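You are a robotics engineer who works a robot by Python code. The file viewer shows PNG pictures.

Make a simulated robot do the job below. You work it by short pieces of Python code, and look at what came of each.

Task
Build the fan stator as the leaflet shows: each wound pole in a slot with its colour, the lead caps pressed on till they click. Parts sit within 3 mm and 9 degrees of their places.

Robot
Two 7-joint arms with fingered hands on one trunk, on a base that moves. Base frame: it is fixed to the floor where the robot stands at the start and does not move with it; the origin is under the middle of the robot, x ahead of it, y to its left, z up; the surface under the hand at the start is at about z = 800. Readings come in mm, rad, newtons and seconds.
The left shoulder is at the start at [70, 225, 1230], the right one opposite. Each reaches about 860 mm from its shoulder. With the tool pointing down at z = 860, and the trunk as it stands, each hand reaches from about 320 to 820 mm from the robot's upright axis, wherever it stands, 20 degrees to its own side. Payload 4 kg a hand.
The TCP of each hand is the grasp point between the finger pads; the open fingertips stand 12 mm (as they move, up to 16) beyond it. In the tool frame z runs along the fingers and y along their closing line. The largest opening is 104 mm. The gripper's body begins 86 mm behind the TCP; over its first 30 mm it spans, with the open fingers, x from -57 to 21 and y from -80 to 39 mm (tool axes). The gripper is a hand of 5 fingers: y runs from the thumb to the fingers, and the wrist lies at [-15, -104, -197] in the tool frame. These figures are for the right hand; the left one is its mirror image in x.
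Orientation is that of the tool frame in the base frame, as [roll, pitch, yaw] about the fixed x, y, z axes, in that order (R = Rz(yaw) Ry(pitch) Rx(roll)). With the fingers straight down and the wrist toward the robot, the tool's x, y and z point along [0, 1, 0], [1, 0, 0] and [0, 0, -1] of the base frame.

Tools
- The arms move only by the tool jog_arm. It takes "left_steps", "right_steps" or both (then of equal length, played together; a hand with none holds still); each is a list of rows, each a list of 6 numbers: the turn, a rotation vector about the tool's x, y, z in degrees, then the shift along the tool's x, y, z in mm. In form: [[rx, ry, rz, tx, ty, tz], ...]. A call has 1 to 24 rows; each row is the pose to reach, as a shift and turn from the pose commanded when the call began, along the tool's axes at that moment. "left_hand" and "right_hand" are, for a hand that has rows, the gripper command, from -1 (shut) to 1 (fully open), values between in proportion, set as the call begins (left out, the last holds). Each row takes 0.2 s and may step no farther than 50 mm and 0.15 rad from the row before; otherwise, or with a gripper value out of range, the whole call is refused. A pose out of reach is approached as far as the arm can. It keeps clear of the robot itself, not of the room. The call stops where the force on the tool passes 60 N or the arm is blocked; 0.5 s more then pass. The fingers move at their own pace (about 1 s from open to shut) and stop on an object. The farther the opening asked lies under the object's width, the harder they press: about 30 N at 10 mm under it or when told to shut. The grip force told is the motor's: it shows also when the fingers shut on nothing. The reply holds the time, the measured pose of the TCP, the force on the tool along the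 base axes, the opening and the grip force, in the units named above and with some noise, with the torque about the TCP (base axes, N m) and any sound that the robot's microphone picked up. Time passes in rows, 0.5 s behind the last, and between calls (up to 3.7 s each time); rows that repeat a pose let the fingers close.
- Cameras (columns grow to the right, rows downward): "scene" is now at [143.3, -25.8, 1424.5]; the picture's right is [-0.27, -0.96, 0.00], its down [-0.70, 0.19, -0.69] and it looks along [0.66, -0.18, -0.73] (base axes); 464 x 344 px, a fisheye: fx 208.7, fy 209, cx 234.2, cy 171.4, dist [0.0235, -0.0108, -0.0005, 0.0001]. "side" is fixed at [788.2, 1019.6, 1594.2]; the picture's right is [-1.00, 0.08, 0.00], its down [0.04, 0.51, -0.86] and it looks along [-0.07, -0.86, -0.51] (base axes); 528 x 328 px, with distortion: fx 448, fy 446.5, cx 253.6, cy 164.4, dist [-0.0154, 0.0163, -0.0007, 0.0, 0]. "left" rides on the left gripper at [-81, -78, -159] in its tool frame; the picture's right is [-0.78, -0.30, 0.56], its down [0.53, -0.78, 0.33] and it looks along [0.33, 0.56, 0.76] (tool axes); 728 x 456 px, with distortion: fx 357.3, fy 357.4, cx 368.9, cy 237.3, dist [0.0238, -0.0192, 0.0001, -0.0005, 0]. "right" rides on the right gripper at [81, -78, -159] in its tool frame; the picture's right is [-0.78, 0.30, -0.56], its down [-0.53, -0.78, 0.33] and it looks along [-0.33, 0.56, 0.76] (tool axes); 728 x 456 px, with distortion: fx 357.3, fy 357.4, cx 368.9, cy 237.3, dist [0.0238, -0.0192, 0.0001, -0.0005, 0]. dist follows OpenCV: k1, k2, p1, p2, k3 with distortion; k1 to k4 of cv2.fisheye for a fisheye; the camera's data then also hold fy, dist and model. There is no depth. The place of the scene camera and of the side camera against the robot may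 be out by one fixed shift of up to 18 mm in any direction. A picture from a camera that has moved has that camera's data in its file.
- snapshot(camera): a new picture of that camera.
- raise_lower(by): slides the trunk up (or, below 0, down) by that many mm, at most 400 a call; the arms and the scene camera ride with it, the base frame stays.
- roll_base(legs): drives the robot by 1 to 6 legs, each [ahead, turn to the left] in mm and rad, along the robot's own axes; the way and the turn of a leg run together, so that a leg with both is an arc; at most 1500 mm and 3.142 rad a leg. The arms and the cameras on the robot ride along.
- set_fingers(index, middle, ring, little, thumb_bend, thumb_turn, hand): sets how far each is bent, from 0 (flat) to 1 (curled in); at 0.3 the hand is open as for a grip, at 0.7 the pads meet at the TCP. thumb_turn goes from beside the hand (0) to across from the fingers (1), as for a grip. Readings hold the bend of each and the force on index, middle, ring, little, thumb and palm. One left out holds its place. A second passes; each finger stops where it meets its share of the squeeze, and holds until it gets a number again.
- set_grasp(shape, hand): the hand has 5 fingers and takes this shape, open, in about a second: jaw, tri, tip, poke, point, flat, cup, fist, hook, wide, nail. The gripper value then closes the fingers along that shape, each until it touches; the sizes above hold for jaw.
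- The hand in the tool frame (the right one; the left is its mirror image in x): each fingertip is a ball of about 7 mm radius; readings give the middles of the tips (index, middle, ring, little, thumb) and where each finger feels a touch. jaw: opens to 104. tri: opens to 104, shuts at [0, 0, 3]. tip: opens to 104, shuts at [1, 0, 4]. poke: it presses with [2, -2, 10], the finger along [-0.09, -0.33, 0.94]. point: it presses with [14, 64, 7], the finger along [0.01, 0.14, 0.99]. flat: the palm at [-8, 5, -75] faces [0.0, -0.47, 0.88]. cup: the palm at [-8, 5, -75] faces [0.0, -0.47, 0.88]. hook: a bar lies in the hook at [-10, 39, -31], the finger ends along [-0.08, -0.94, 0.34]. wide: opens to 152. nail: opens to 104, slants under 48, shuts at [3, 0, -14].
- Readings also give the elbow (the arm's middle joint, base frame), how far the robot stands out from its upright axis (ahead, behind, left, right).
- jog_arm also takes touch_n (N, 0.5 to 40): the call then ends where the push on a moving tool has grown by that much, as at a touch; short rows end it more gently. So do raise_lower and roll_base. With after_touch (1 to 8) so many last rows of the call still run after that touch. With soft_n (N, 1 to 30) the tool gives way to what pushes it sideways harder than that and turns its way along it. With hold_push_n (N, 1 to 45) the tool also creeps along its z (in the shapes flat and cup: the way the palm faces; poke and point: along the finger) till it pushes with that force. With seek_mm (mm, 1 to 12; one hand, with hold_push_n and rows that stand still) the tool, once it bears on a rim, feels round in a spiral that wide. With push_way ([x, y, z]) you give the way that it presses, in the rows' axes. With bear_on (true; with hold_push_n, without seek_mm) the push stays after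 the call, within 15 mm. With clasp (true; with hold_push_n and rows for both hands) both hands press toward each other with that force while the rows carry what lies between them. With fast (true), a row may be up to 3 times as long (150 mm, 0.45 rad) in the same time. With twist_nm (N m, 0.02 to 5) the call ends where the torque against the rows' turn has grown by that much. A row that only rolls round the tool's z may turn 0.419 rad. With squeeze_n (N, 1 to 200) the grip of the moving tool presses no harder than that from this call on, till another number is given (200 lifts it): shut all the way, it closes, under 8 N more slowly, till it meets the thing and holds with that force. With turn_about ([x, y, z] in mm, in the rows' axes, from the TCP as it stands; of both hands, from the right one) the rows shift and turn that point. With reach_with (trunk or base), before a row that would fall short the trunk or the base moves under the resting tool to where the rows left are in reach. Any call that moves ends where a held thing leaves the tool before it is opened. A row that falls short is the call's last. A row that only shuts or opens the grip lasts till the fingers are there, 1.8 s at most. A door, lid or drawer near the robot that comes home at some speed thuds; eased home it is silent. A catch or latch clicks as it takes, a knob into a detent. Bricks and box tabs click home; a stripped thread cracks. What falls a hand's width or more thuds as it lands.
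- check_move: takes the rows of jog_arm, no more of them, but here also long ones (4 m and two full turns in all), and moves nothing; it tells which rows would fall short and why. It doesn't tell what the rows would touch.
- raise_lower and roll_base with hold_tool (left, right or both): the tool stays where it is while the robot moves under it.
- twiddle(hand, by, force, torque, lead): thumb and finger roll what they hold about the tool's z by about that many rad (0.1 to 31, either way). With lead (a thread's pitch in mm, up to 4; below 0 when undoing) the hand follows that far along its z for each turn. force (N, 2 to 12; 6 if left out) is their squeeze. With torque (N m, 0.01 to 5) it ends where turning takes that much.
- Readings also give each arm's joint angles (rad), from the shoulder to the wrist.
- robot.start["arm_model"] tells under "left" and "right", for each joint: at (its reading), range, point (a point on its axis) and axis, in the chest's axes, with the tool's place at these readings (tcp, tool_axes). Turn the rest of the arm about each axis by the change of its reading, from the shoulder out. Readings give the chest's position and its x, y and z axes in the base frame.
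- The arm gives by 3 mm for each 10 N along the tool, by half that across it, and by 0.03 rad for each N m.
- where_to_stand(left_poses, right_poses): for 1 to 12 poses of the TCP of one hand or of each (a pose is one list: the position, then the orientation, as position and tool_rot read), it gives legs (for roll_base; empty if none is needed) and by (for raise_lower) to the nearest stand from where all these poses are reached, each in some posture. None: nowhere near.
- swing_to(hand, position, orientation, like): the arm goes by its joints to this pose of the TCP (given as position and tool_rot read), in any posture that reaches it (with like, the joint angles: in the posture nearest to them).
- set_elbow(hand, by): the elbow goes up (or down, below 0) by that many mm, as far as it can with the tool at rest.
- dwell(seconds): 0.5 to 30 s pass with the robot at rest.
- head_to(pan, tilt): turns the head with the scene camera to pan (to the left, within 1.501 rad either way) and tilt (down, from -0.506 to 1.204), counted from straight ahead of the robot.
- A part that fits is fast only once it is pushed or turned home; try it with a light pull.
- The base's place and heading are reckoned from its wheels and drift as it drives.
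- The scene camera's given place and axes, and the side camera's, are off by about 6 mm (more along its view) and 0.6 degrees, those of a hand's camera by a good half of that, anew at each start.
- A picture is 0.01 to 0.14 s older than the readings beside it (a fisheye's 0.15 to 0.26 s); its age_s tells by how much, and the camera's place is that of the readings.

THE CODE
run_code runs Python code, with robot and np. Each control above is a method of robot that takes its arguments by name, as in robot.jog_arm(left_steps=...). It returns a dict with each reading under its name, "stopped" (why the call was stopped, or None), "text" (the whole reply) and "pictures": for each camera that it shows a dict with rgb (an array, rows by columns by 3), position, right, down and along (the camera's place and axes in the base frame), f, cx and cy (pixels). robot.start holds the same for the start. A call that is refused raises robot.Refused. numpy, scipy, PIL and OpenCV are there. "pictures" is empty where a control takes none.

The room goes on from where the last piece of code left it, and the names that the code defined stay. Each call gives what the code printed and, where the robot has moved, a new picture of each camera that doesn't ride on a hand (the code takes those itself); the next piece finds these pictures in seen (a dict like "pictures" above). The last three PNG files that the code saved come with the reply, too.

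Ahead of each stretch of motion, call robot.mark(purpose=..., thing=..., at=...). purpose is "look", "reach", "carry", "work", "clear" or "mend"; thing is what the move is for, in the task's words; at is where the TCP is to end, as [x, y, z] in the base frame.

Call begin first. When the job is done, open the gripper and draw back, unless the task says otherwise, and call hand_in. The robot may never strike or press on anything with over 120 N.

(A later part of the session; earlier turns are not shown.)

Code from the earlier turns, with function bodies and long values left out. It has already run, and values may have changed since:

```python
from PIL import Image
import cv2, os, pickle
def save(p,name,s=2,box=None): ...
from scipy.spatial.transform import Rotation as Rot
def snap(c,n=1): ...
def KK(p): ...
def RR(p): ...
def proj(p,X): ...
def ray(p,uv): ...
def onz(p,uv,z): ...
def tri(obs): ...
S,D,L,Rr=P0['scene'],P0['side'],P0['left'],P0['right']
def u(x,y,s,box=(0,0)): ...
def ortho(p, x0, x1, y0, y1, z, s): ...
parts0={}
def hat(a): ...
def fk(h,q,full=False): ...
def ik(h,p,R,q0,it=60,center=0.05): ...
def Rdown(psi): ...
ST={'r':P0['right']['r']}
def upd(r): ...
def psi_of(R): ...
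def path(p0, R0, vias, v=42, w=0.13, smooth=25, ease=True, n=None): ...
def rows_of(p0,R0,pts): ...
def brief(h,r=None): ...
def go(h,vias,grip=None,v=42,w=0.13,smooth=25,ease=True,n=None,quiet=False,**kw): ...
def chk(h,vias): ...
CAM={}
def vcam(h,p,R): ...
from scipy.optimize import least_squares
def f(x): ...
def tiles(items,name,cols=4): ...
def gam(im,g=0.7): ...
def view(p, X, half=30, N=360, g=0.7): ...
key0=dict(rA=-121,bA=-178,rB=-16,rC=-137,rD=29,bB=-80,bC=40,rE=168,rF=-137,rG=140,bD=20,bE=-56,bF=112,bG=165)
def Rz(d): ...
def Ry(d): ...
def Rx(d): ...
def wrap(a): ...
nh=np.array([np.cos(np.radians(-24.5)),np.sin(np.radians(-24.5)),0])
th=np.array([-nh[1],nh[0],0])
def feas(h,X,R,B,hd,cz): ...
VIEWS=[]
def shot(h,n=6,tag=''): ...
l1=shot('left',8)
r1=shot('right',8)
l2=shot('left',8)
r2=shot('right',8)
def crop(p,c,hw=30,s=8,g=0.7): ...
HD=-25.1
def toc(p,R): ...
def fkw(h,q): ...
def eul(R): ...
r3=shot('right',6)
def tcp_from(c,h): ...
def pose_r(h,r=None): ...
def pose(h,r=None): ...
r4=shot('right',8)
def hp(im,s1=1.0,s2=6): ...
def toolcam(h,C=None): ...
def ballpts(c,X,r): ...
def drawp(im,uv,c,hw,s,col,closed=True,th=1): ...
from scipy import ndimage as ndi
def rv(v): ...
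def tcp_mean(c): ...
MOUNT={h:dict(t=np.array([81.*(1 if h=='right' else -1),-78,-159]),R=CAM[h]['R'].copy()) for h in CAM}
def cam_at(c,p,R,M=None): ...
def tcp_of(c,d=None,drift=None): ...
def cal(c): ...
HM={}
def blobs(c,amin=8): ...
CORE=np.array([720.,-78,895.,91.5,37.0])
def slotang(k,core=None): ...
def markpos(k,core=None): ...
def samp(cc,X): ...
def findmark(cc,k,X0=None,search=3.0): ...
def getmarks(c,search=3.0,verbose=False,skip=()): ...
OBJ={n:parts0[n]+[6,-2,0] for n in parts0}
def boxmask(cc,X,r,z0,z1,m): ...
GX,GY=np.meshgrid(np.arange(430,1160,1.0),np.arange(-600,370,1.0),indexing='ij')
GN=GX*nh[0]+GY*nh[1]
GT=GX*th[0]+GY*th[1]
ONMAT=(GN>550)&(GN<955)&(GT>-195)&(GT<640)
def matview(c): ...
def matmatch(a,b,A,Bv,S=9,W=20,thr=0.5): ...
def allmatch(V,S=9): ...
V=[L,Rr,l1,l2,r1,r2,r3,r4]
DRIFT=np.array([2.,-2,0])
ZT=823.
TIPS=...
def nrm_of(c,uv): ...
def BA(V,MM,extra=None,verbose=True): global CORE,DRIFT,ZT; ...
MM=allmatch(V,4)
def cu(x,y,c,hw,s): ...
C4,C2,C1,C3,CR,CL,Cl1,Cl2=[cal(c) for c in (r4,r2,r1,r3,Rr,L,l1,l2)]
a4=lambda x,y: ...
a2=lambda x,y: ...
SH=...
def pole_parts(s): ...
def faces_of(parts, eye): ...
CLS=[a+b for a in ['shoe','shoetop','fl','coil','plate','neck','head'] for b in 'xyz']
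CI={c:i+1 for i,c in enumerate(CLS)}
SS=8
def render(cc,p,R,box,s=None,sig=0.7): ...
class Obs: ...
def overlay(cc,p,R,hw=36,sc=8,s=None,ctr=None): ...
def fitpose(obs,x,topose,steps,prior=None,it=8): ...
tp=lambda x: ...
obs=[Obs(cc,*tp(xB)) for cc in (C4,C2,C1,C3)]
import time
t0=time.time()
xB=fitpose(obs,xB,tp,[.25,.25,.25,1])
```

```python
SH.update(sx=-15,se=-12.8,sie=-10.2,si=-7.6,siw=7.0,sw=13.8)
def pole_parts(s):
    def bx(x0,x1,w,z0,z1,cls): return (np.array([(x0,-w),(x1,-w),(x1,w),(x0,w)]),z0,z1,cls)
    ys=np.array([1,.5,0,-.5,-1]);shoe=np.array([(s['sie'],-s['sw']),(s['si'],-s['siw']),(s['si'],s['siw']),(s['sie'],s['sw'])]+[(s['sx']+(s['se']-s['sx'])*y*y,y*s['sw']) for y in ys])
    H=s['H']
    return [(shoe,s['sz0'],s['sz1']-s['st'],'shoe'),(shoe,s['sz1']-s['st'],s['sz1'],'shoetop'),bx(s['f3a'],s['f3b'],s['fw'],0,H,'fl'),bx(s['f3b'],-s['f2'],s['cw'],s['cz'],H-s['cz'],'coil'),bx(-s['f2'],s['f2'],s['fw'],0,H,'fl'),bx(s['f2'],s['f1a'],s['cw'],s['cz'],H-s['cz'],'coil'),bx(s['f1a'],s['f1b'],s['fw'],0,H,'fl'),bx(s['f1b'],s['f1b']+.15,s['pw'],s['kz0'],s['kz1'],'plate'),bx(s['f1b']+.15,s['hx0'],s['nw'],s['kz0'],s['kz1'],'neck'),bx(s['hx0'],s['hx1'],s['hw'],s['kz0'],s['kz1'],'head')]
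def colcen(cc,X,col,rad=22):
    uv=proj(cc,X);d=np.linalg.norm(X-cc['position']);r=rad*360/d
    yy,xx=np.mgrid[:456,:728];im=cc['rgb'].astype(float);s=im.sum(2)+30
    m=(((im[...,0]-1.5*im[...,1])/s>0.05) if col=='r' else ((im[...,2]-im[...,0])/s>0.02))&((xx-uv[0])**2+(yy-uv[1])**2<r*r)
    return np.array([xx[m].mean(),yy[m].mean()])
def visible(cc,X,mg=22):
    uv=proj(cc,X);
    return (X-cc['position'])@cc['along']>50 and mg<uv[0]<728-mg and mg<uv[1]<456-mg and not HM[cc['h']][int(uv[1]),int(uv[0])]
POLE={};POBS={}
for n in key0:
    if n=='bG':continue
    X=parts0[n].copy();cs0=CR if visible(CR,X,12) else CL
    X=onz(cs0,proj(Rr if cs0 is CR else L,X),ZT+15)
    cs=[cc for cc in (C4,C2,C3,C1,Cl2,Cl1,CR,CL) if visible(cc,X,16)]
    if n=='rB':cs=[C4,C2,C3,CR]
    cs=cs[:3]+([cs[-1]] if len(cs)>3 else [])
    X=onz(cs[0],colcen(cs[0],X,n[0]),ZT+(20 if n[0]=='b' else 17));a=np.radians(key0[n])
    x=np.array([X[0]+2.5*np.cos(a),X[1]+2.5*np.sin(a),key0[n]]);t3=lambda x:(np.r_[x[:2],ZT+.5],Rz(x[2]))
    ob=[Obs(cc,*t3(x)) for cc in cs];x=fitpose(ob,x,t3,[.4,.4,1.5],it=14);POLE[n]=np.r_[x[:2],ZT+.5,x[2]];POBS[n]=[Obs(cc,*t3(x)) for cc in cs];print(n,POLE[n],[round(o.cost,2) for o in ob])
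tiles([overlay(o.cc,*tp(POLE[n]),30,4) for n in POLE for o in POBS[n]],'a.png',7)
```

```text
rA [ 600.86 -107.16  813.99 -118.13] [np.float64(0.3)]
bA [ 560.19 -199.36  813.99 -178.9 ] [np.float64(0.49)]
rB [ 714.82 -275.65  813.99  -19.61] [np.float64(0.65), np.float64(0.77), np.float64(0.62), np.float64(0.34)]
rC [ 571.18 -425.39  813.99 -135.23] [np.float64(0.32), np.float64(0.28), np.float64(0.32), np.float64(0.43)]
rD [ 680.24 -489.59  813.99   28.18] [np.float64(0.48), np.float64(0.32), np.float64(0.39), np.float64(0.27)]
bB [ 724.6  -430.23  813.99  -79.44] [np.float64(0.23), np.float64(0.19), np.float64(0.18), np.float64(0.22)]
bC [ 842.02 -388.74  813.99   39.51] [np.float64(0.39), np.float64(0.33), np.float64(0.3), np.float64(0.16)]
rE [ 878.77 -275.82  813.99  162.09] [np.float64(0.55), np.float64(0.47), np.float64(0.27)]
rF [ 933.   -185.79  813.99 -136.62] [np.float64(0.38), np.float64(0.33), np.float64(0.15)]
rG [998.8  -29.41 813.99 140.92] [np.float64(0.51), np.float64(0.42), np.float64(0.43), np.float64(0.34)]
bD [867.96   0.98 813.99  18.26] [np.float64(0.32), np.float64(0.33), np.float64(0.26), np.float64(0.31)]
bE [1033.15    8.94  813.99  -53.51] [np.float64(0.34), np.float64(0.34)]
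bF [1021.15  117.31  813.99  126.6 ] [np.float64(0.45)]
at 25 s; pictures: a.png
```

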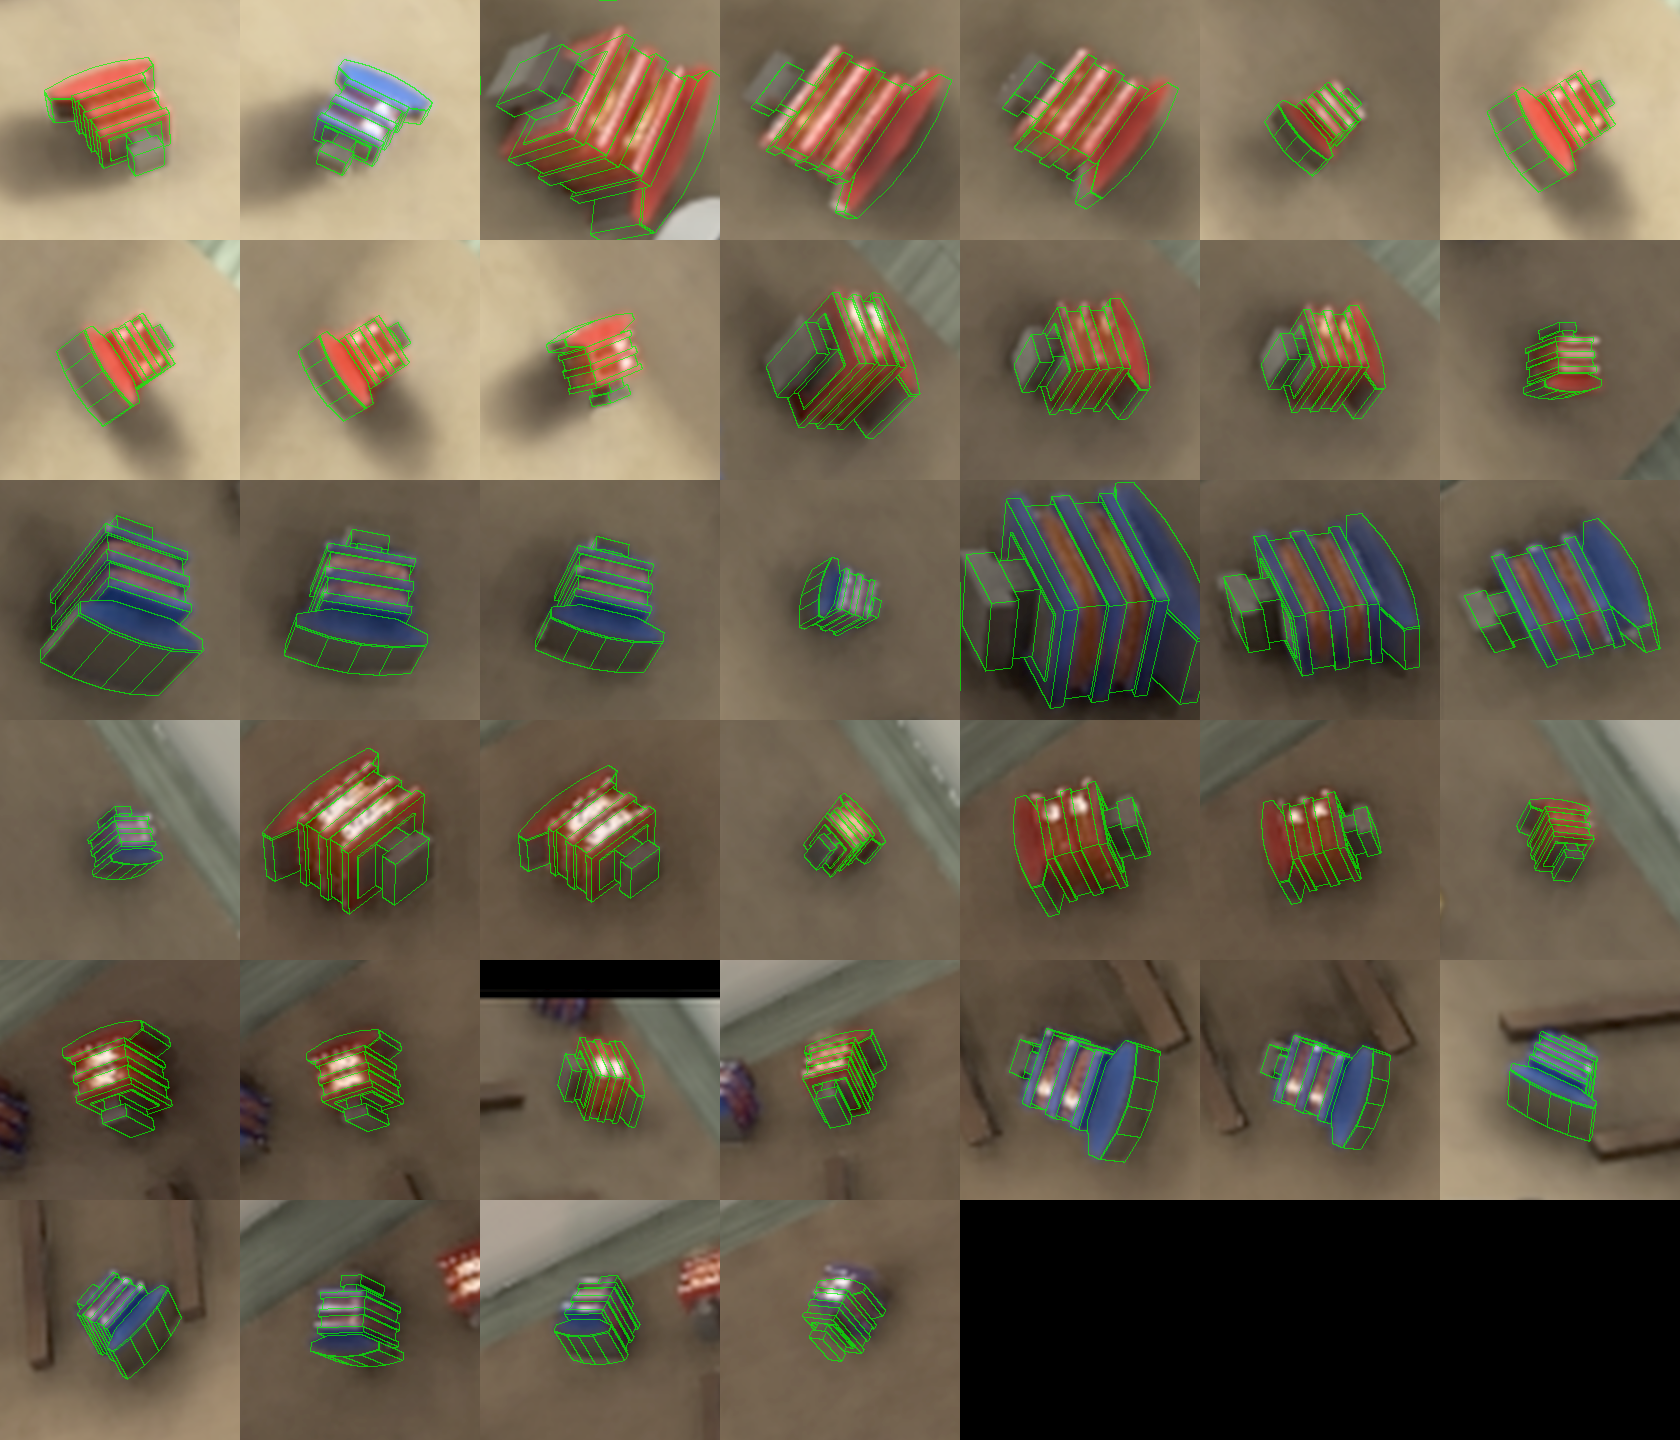

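```python
def multi(cs,x,masks=None,z=None,starts=((0,0,0),(2.2,0,0),(-2.2,0,0),(0,2,0),(0,-2,0))):
    z=ZT+.5 if z is None else z;t3=lambda x:(np.r_[x[:2],z],Rz(x[2]));best=None;x=np.array([x[0],x[1],x[-1]])
    ob=[Obs(cc,*t3(x),mask=None if masks is None else masks[i]) for i,cc in enumerate(cs)]
    for s in starts:
        y=fitpose(ob,x+np.r_[(Rz(x[2])@[s[0],s[1],0])[:2],s[2]],t3,[.3,.3,1.2],it=10);c=np.mean([o.cost for o in ob])
        if best is None or c<best[0]:best=(c,y)
    return np.r_[best[1][:2],z,best[1][2]],best[0]
for n in ['rB','rC','bF','rA']:
    POLE[n],c=multi([o.cc for o in POBS[n]],POLE[n]);print(n,POLE[n],c)
items=[('rB',C4),('rB',C2),('rB',C3),('bC',C4),('bC',C3),('bB',C4),('bB',C2),('rD',C4),('rE',Cl2),('rF',Cl2),('bD',Cl2),('rG',Cl2),('rC',C2)]
def shapefit(items,keys,rounds=6):
    # items: dicts with cc,p,R ; each view gets its own small shift and yaw
    for rd in range(rounds):
        HH=np.zeros((len(keys),)*2);gg=np.zeros(len(keys));cost=[]
        for it_ in items:
            p,R=it_['p'],it_['R'];tq=lambda x:(p+R@[x[0],x[1],0],R@Rz(x[2]));o=it_['o'];st=np.array([.25,.25,1.])
            x=fitpose([o],[0,0,0],tq,st,it=2);p,R=tq(x);it_['p'],it_['R']=p,R;o.setup(p,R);cost.append(o.cost)
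            e=o.res(p,R);Jp=np.array([(o.res(*tq(d))-o.res(*tq(-d)))/2 for d in np.diag(st)]).T
            Js=np.array([(o.res(p,R,{**SH,k:SH[k]+.2})-o.res(p,R,{**SH,k:SH[k]-.2}))/.4 for k in keys]).T
            Js-=Jp@np.linalg.lstsq(Jp,Js,rcond=None)[0];HH+=Js.T@Js;gg+=Js.T@e
        d=-np.linalg.solve(HH+8*np.eye(len(keys)),gg)
        for k,v in zip(keys,np.clip(d,-.5,.5)):SH[k]+=v
        print(np.mean(cost).round(3),end=' ')
    print({k:round(float(v),2) for k,v in SH.items()})
SI=[dict(p=POLE[n][:3],R=Rz(POLE[n][3]),o=Obs(cc,*tp(POLE[n]))) for n,cc in items]
shapefit(SI,[k for k in SH if k not in('f2x',)],8)
tiles([overlay(i['o'].cc,i['p'],i['R'],33,6) for i in SI[:12]],'a.png',4)
```

```text
rB [ 717.08 -276.76  813.99  -18.93] 0.3789955881169715
rC [ 571.17 -425.36  813.99 -135.23] 0.3376927849856428
bF [1021.61  120.23  813.99  129.91] 0.43752499122410254
rA [ 600.85 -107.16  813.99 -118.11] 0.3023762746218984
0.383 0.364 0.357 0.355 0.352 0.351 0.35 0.35 {'fw': 9.13, 'H': 24.18, 'f1a': 5.11, 'f1b': 7.02, 'f2': 1.13, 'f3a': -7.64, 'f3b': -5.61, 'cw': 8.31, 'cz': 1.15, 'sw': 13.26, 'sx': -14.79, 'se': -13.51, 'si': -7.9, 'sz0': 3.26, 'sz1': 19.76, 'st': 1.55, 'pw': 7.72, 'nw': 2.43, 'hx0': 11.35, 'hx1': 15.03, 'hw': 4.65, 'kz0': 4.01, 'kz1': 19.38, 'sie': -10.64, 'siw': 7.12}
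at 25 s; pictures: a.png
```

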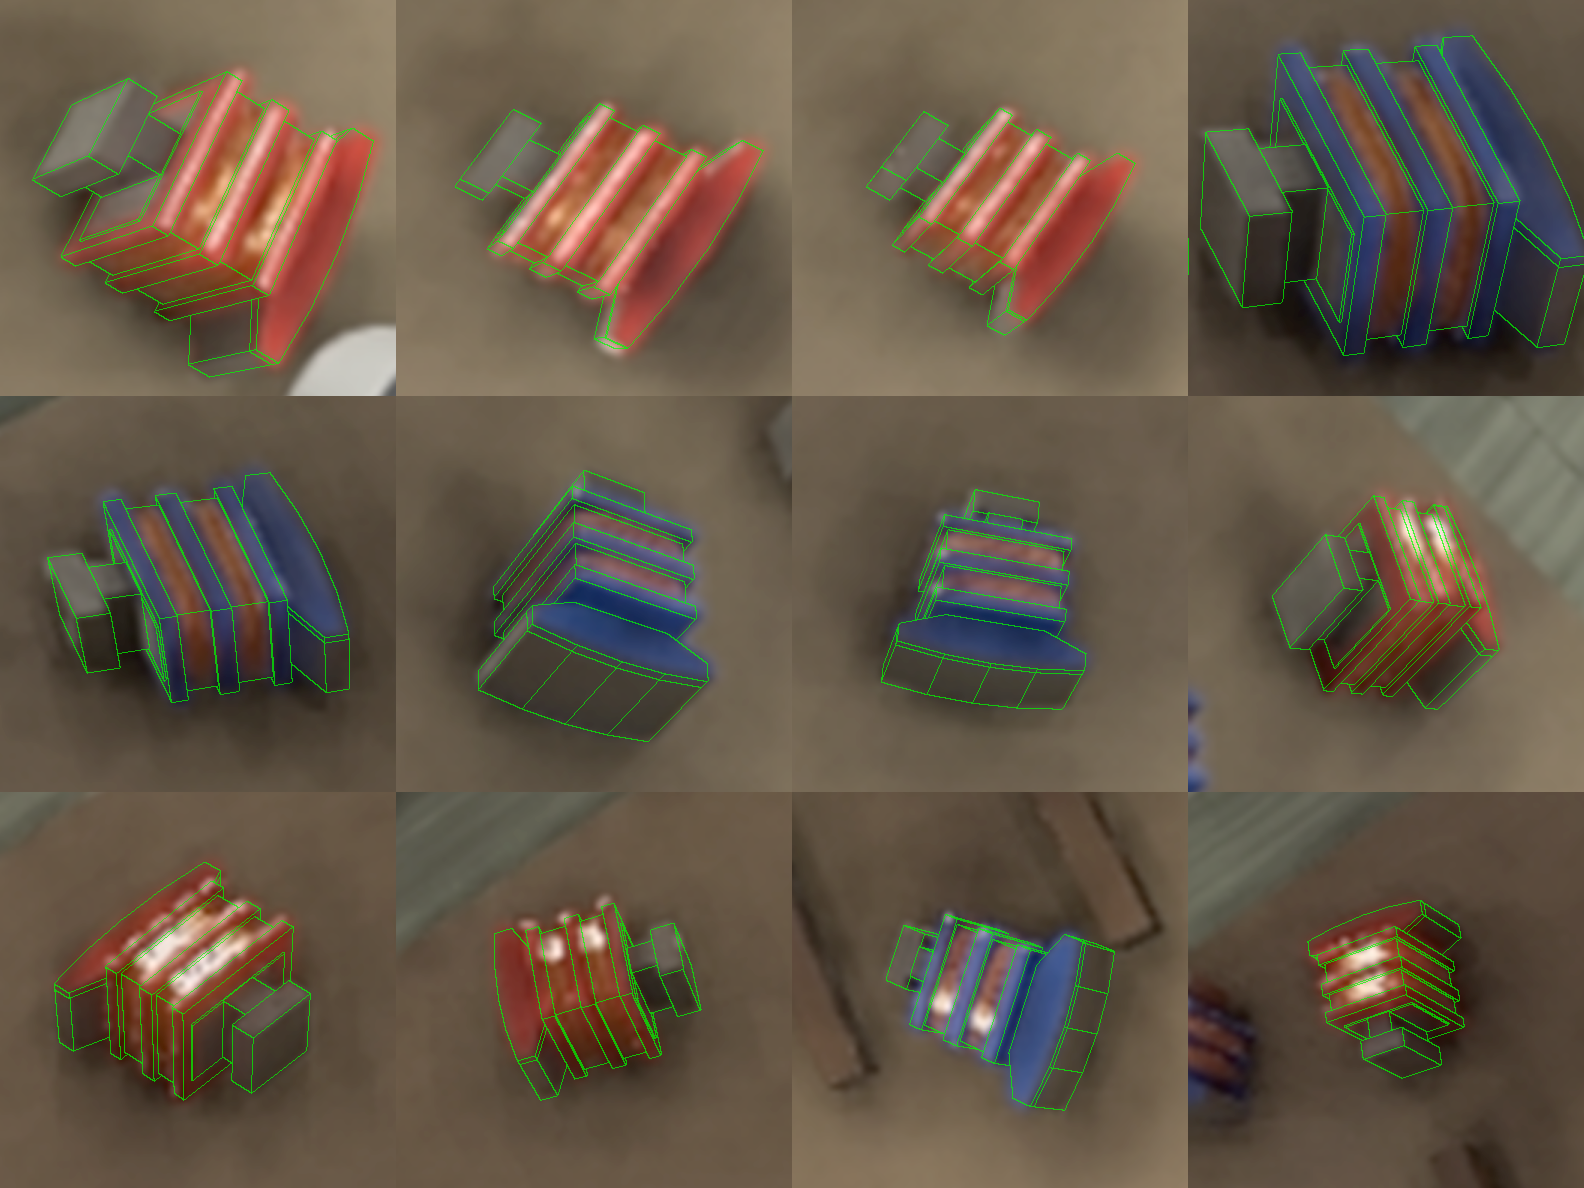

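```python
def slotpatch(cc,k,s=20,X=None):
    a=np.radians(slotang(k));er=np.array([np.cos(a),np.sin(a),0]);et=np.array([-er[1],er[0],0])
    X=onz(cc,X,CORE[2]) if X is not None else markpos(k)
    A,Bm=np.meshgrid(np.arange(13,-5,-1/s),np.arange(9,-9,-1/s),indexing='ij');return np.nan_to_num(samp(cc,X+A[...,None]*er+Bm[...,None]*et)).clip(0,255)
def grid(im,s=20):
    im=im.astype(np.uint8).copy()
    for i in range(0,im.shape[0],s):
        for j in range(0,im.shape[1],s): im[i,j]=(255,255,255);im[i,min(j+1,im.shape[1]-1)]=(255,255,255)
    cv2.circle(im,(9*s,13*s),3,(0,255,0),-1);return im
ps=[slotpatch(cal(c),k,X=c['marks'][k]) for c in (l2,l1) for k in c['marks']]
sym=np.mean(ps+[p[:,::-1] for p in ps],0)
tiles([grid(gam(p.astype(np.uint8),0.8)) for p in ps]+[grid(gam(sym.astype(np.uint8),.8))],'a.png',4)
```

```text
at 25 s; pictures: a.png
```

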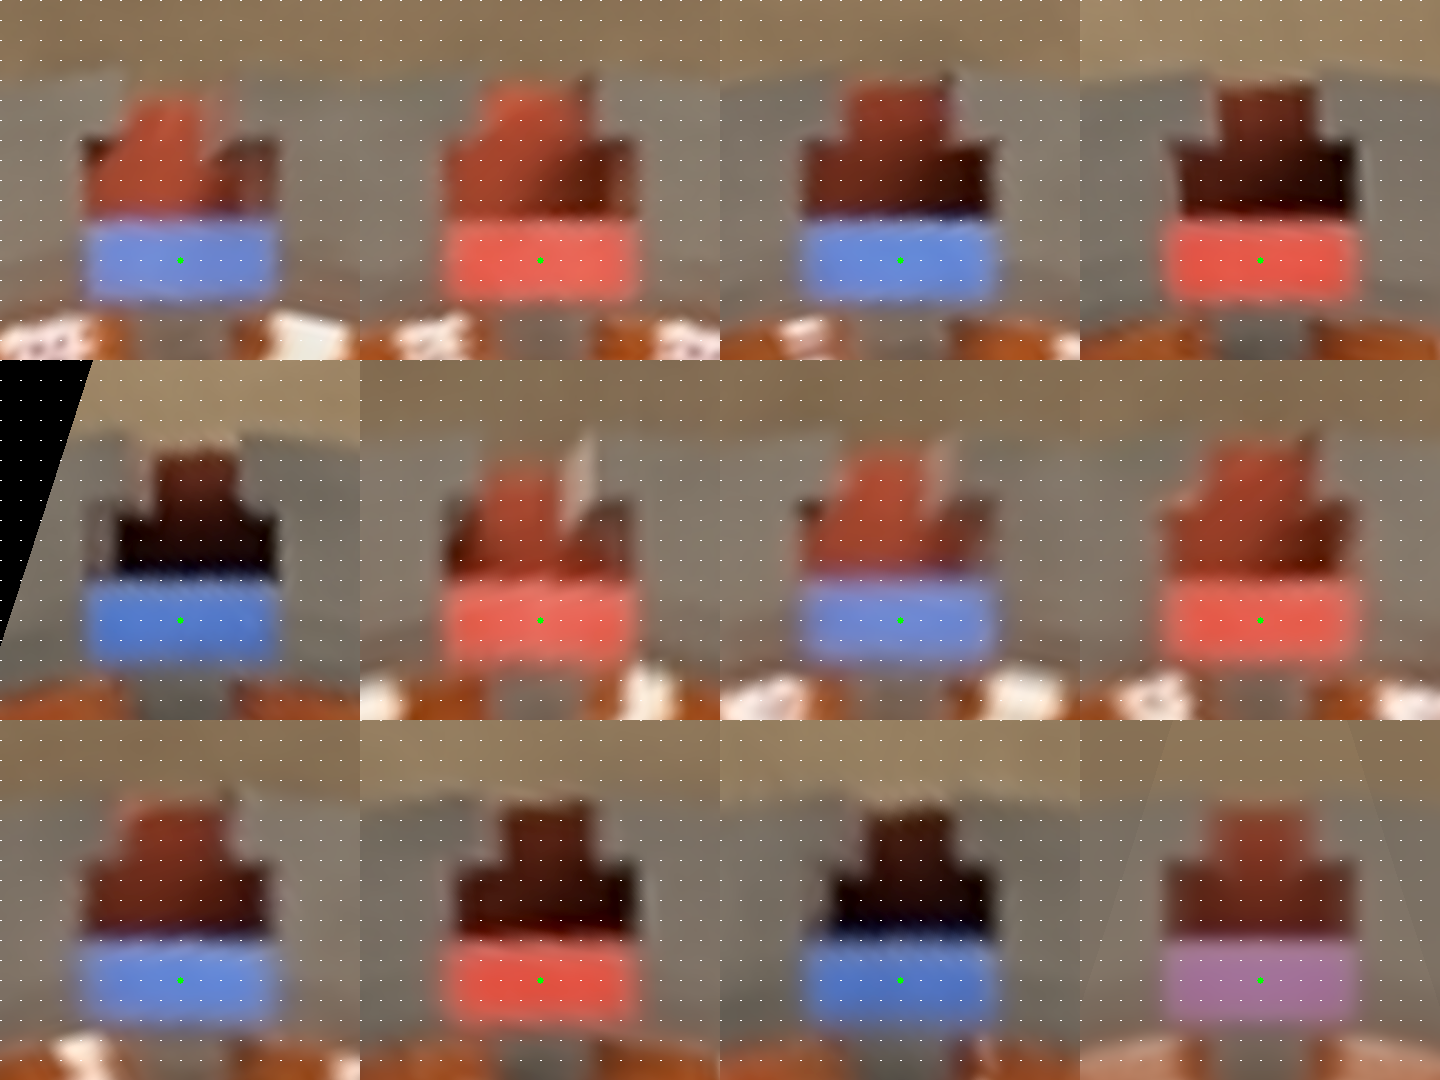

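```python
def pose(h,r=None):
    k='pose_'+h
    if k not in ST['r']:
        c=robot.snapshot(camera=h)['pictures'][h];p1,R1=tcp_from(c,h);p2,R2=pose_r(h)
        ST['r'][k]=((p1+p2)/2,Rot.from_matrix([R1,R2]).mean().as_matrix())
    return ST['r'][k]
def shot(h,n=5,tag=''):
    p=snap(h,n);p['h']=h;p['tag']=tag;p['tm']=pose(h);p['st']=dict(ST['r']);p['obj']=dict(OBJ);VIEWS.append(p);return p
for n in POLE: OBJ[n]=POLE[n][:3]
SG={'right':1,'left':-1}
def grasp_R(h,key,opt=1,tilt=0):
    sg=SG[h]*opt;return Rdown(key-90*sg)@Ry(-tilt*sg)
def grasp_pose(h,x,opt=1,tilt=0,zp=17.,xp=-0.3):
    R=grasp_R(h,x[3],opt,tilt);c=x[:3]+Rz(x[3])@[xp,0,zp];return c-R@[0,0,3.5],R
def gv(w): return float(np.clip(-0.1+(w-44.2)/49.0,-1,1))
def fing(h):
    r=ST['r'];print(' tips',r[h+'_fingertips'][0],r[h+'_fingertips'][4],'ff',r[h+'_finger forces'],[l for l in r['text'].split('\n') if l.startswith(h) and 'touch' in l],'q',r[h+'_joint angles'])
ST['r']['pose_right']=tcp_of(r4)
pg,Rg=grasp_pose('right',POLE['rB'],zp=18);print(pg)
go('right',[(pg+[0,0,22],Rg),(pg,Rg)],v=18,smooth=8,grip=gv(36))
g1=shot('right');fing('right')
cc=cal(g1);x,c=multi([cc],POLE['rB'],starts=((0,0,0),));print(x,c);p,R=pose('right');print(R.T@(x[:3]-p))
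Image.fromarray(overlay(cc,*tp(x),70,8)).save('a.png')
```

```text
[ 716.79 -276.66  835.49]
right t 26.7 p [ 717.14 -275.82  836.91] psi -108.6 z [ 0. -0. -1.] F [0.2, -0.8, 0.6] T [0.01, 0.02, 0.03] w 38.0 g 0.1 stop None
 tips [-0.1, 25.7, 4.3] [0.5, -27.2, 3.2] ff [0.1, 0.0, 0.1, 0.0, 0.0, 0.0] [] q [1.73, 0.229, -2.19, 1.468, 1.489, -1.585, 2.669]
[ 717.16 -276.52  813.99  -18.24] 0.5090776953395263
[ 0.21  0.6  22.92]
at 27 s; pictures: scene, side, a.png
```

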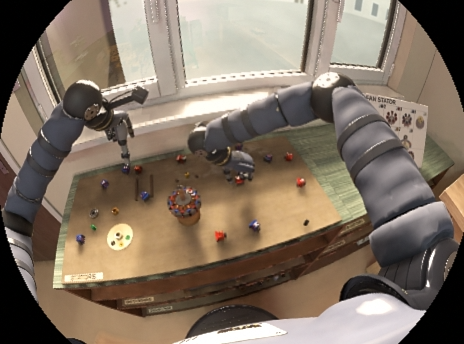

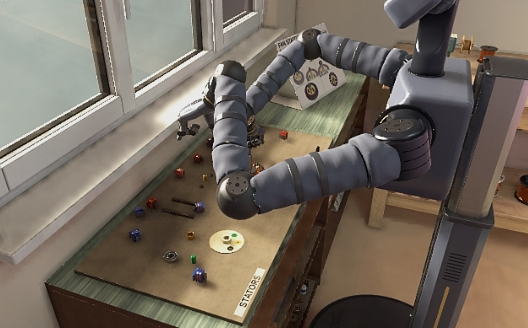

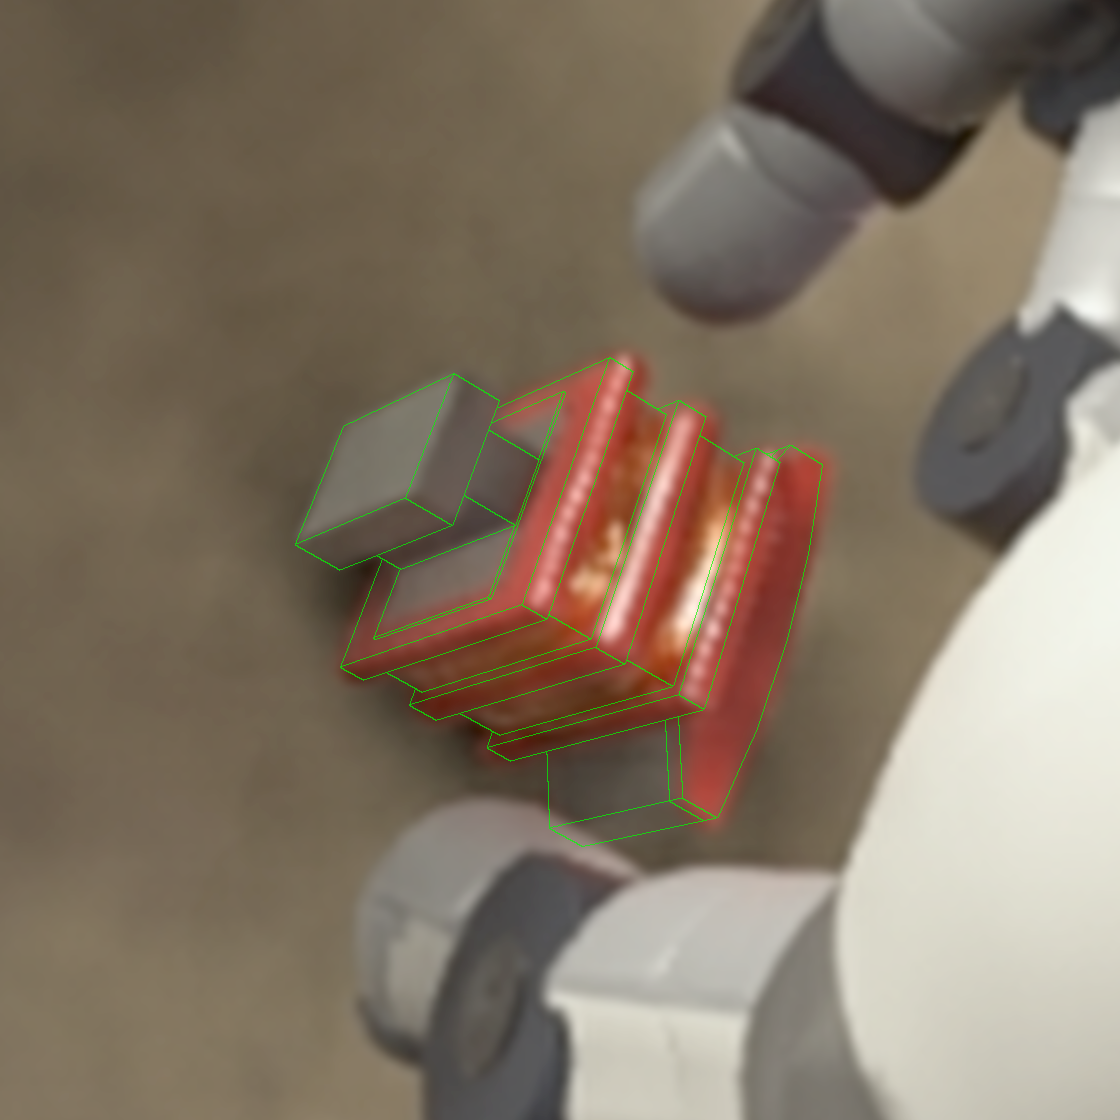

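```python
r=upd(robot.jog_arm(right_steps=[[0,0,0,0,0,0.7]]*3,right_hand=-1,squeeze_n=15));brief('right');fing('right')
g2=shot('right');cc=cal(g2);p,R=pose('right')
x,c=multi([cc],POLE['rB'],starts=((0,0,0),));print(x,c,R.T@(x[:3]-p))
Image.fromarray(overlay(cc,*tp(x),70,8)).save('a.png');print(r['text'])
```

```text
right t 28.6 p [ 715.81 -275.41  835.44] psi -108.6 z [ 0. -0. -1.] F [-0.6, 0.1, 0.0] T [0.0, 0.05, 0.01] w 16.4 g 14.4 stop None
 tips [-0.5, 15.2, 4.1] [0.0, -13.0, 1.4] ff [13.2, 0.1, 0.0, 0.0, 13.2, 0.1] ['right_touch: [[-0.5, 11.7, 4.2], -, -, -, [0.1, -7.7, 2.6]]'] q [1.73, 0.229, -2.19, 1.468, 1.489, -1.585, 2.67]
[ 715.97 -277.32  813.99  -17.84] 0.87009896914146 [ 0.74  1.72 21.45]
time: 28.6
left_position: [858.5, -20.2, 1028.9]
left_tool_rot: [-3.141, 0.001, 1.13]
left_contact_force: [0.1, 0.1, -0.1]
left_mean force: [0.13, 0.24, 0.2]
left_ft_torque: [0.05, -0.01, -0.01]
left_width: 98.4
left_grip_force: 0.2
left_shape: tip
left_bend: [0.31, 0.93, 0.95, 0.96, 0.3, 0.97]
left_finger forces: [0.0, 0.0, 0.0, 0.0, 0.0, 0.0]
left_fingertips: [[-0.5, 57.8, 2.6], [9.2, -2.9, -47.1], [25.2, -7.3, -55.3], [37.4, -8.6, -61.5], [-0.5, -60.3, 2.2]]
left_joint angles: [1.283, 0.597, -0.96, 1.873, 0.86, -1.74, 0.972]
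left_elbow: [760.3, 313.7, 1084.3]
right_position: [716.2, -275.2, 834.4]
right_tool_rot: [3.139, -0.002, -0.325]
right_contact_force: [-0.6, 0.1, 0.0]
right_mean force: [-0.04, -0.11, -0.53]
right_ft_torque: [0.0, 0.05, 0.01]
right_width: 16.4
right_grip_force: 14.4
right_shape: tip
right_bend: [0.63, 0.96, 0.98, 0.99, 0.65, 1.0]
right_finger forces: [13.2, 0.1, 0.0, 0.0, 13.2, 0.1]
right_fingertips: [[-0.5, 15.2, 4.1], [-8.9, -4.2, -52.6], [-24.2, -6.8, -60.6], [-35.9, -7.5, -66.5], [0.0, -13.0, 1.4]]
right_touch: [[-0.5, 11.7, 4.2], -, -, -, [0.1, -7.7, 2.6]]
right_joint angles: [1.73, 0.229, -2.19, 1.468, 1.489, -1.585, 2.67]
right_elbow: [516.3, -322.4, 1192.5]
right joints allow a turn about the tool's z of: [0.698, -2.094]
trunk travel left (down, up): [-646.0, 294.0]
robot x, y, heading: [278.8, 100.9, -0.438]
stands out: [640.0, 270.0, 474.0, 361.0]
chest position: [281.0, 100.3, 1152.4]
chest axes: [[0.9052, -0.425, -0.0003], [0.425, 0.9052, 0.0], [0.0002, -0.0001, 1.0]]
head pan, tilt: [-0.269, 0.812]
at 29 s; pictures: scene, side, a.png
```

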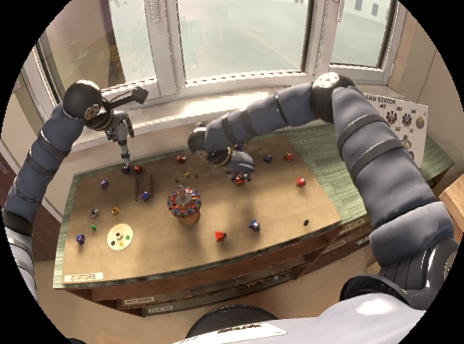

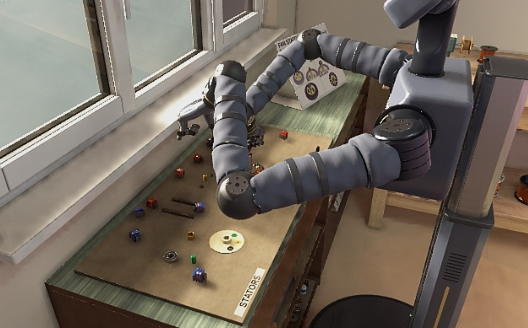

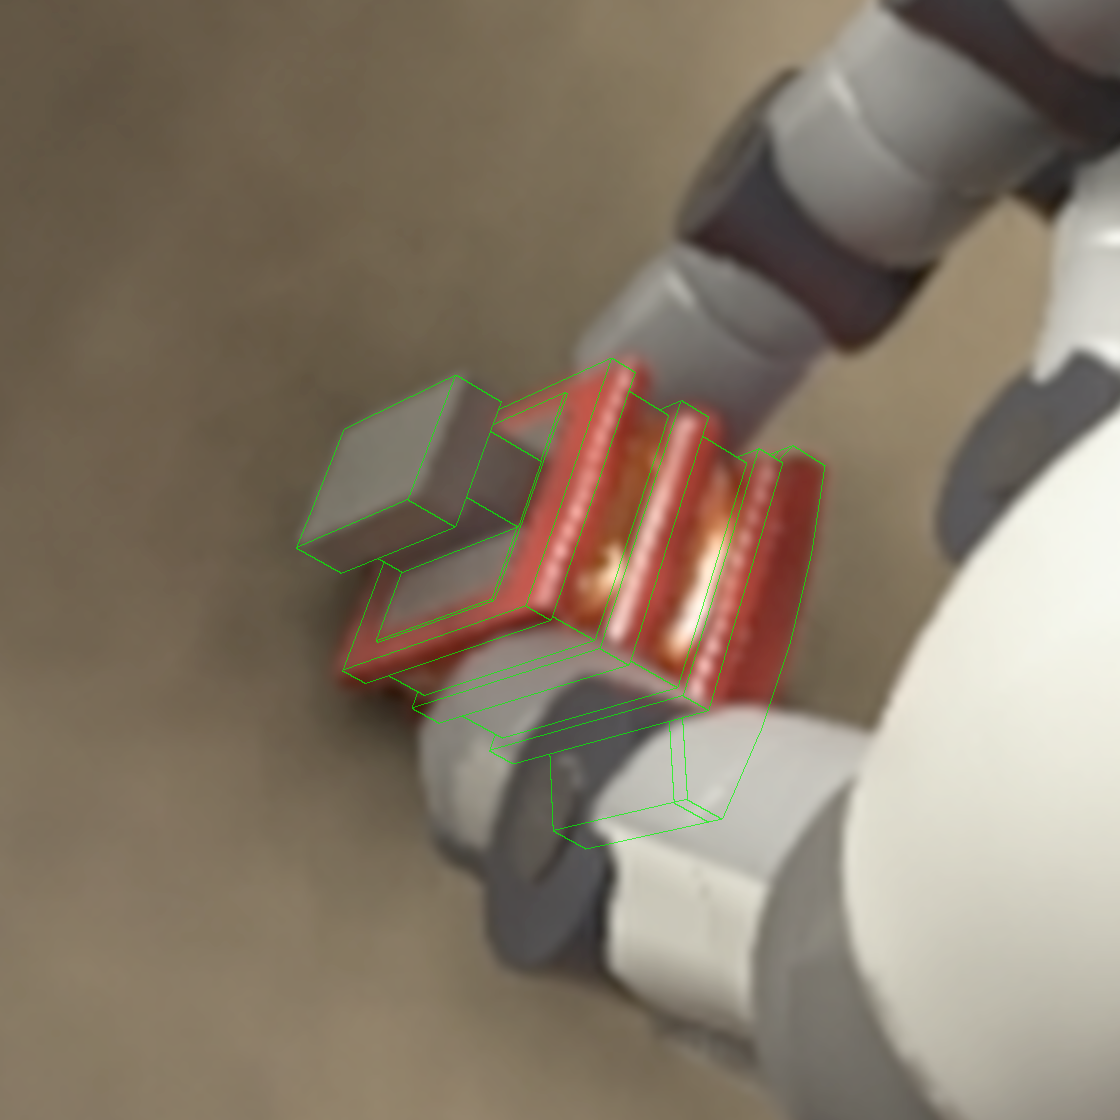

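```python
def go2(tg,grip={},v=42,w=0.13,smooth=25,quiet=False,**kw):
    P_={h:pose(h) for h in tg};N=max(len(path(*P_[h],tg[h],v,w,smooth)) for h in tg)
    pts={h:path(*P_[h],tg[h],v,w,smooth,n=N) for h in tg};i=0
    while i<N:
        m=N-i;k=m if m<=24 else (m+1)//2 if m<=48 else 24
        a={h+'_steps':rows_of(*P_[h],pts[h][i:i+k]) for h in tg}
        if i==0:a.update({h+'_hand':g for h,g in grip.items()})
        r=upd(robot.jog_arm(**a,**kw));P_={h:pts[h][i+k-1] for h in tg};i+=k
        if r['stopped']:break
    if not quiet:
        for h in tg:brief(h)
    return r
def chk2(tg):
    P_={h:pose(h) for h in tg};N=min(24,max(len(path(*P_[h],tg[h],50,0.15,25)) for h in tg))
    t=robot.check_move(**{h+'_steps':rows_of(*P_[h],path(*P_[h],tg[h],42,.13,25,n=N)) for h in tg})['text']
    return ' / '.join(l for l in t.split('\n') if 'fingertips at' not in l)
RP=54.45
def slot_pose(k,lift=0,core=None):
    # pose of the pole when its key's bottom is `lift` above the core's top
    core=CORE if core is None else core;a=slotang(k,core);return core[:3]+Rz(a)@[RP,0,lift-4.0],Rz(a+180)
HOLD={}
def tool_for(h,p,R):
    t,Q=HOLD[h];Rt=R@Q.T;return p-Rt@t,Rt
def rf(x,y,z): return CORE[:3]+Rz(HD)@[x,y,z]
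HOLD['right']=(R.T@(x[:3]-p),R.T@Rz(x[3]))
ph,Rh=tool_for('right',*slot_pose(4,6));out=Rz(slotang(4))@[1,0,0]
PARKL=(rf(70,270,95),Rdown(HD-15))
print(proj(vcam('left',*PARKL),CORE[:3]))
p,R=pose('right');mid=Rot.from_matrix([R,Rh]).mean().as_matrix()
tg={'right':[(p+[0,0,30],R),(np.r_[rf(-25,-105,0)[:2],ph[2]+22],mid),(ph+out*6+[0,0,20],Rh),(ph,Rh)],'left':[PARKL]}
print(chk2(tg))
```

```text
[894.79  77.28]
every row is in reach
at 29 s; pictures: scene, side
```

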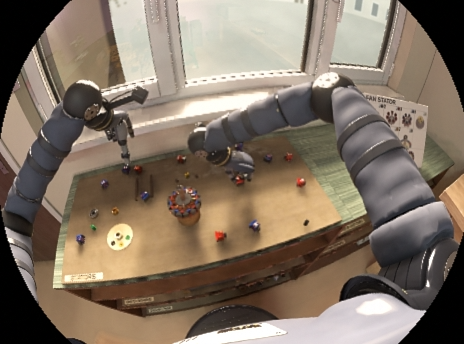

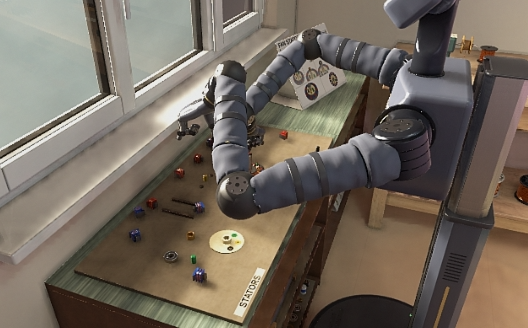

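```python
for c in [(20,250,95,-50),(0,230,95,-55),(-30,230,95,-55),(0,240,80,-60)]:
    vc=vcam('left',rf(*c[:3]),Rdown(HD+c[3]));print(c,proj(vc,CORE[:3]),Rz(HD).T@(vc['position']-CORE[:3]))
PARKL=(rf(-10,235,90),Rdown(HD-55));tg['left']=[PARKL]
t=chk2(tg);print(t)
if t.startswith('every'):
    robot.mark(purpose='carry',thing='red pole',at=ph.round().tolist())
    go2(tg,v=36,smooth=15);fing('right')
    h1=shot('right');hl=shot('left');save(h1,'a.png');save(hl,'b.png')
```

```text
(20, 250, 95, -50) [530.58  43.2 ] [-93.43 254.81 252.5 ]
(0, 230, 95, -55) [479.12  73.31] [-112.58  244.68  252.5 ]
(-30, 230, 95, -55) [447.88  81.73] [-142.58  244.68  252.5 ]
(0, 240, 80, -60) [452.32  59.92] [-110.87  264.44  237.5 ]
every row is in reach
right t 31.2 p [668.04 -89.25 921.16] psi -77.1 z [-0.  0. -1.] F [-0.6, -0.1, 0.1] T [0.01, 0.0, 0.0] w 16.1 g 15.0 stop None
left t 31.2 p [812.65 139.33 985.67] psi -79.9 z [ 0.  0. -1.] F [-0.1, -0.2, 0.0] T [0.04, -0.01, 0.01] w 98.4 g 0.1 stop None
 tips [-0.5, 15.2, 4.1] [0.0, -13.0, 1.4] ff [13.1, 0.0, 0.1, 0.0, 13.0, 0.0] ['right_touch: [[0.4, 11.9, 5.0], -, -, -, [-0.4, -7.6, 2.5]]'] q [1.923, 0.012, -1.983, 1.888, 1.524, -1.672, 2.705]
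at 31 s; pictures: scene, side, a.png, b.png
```

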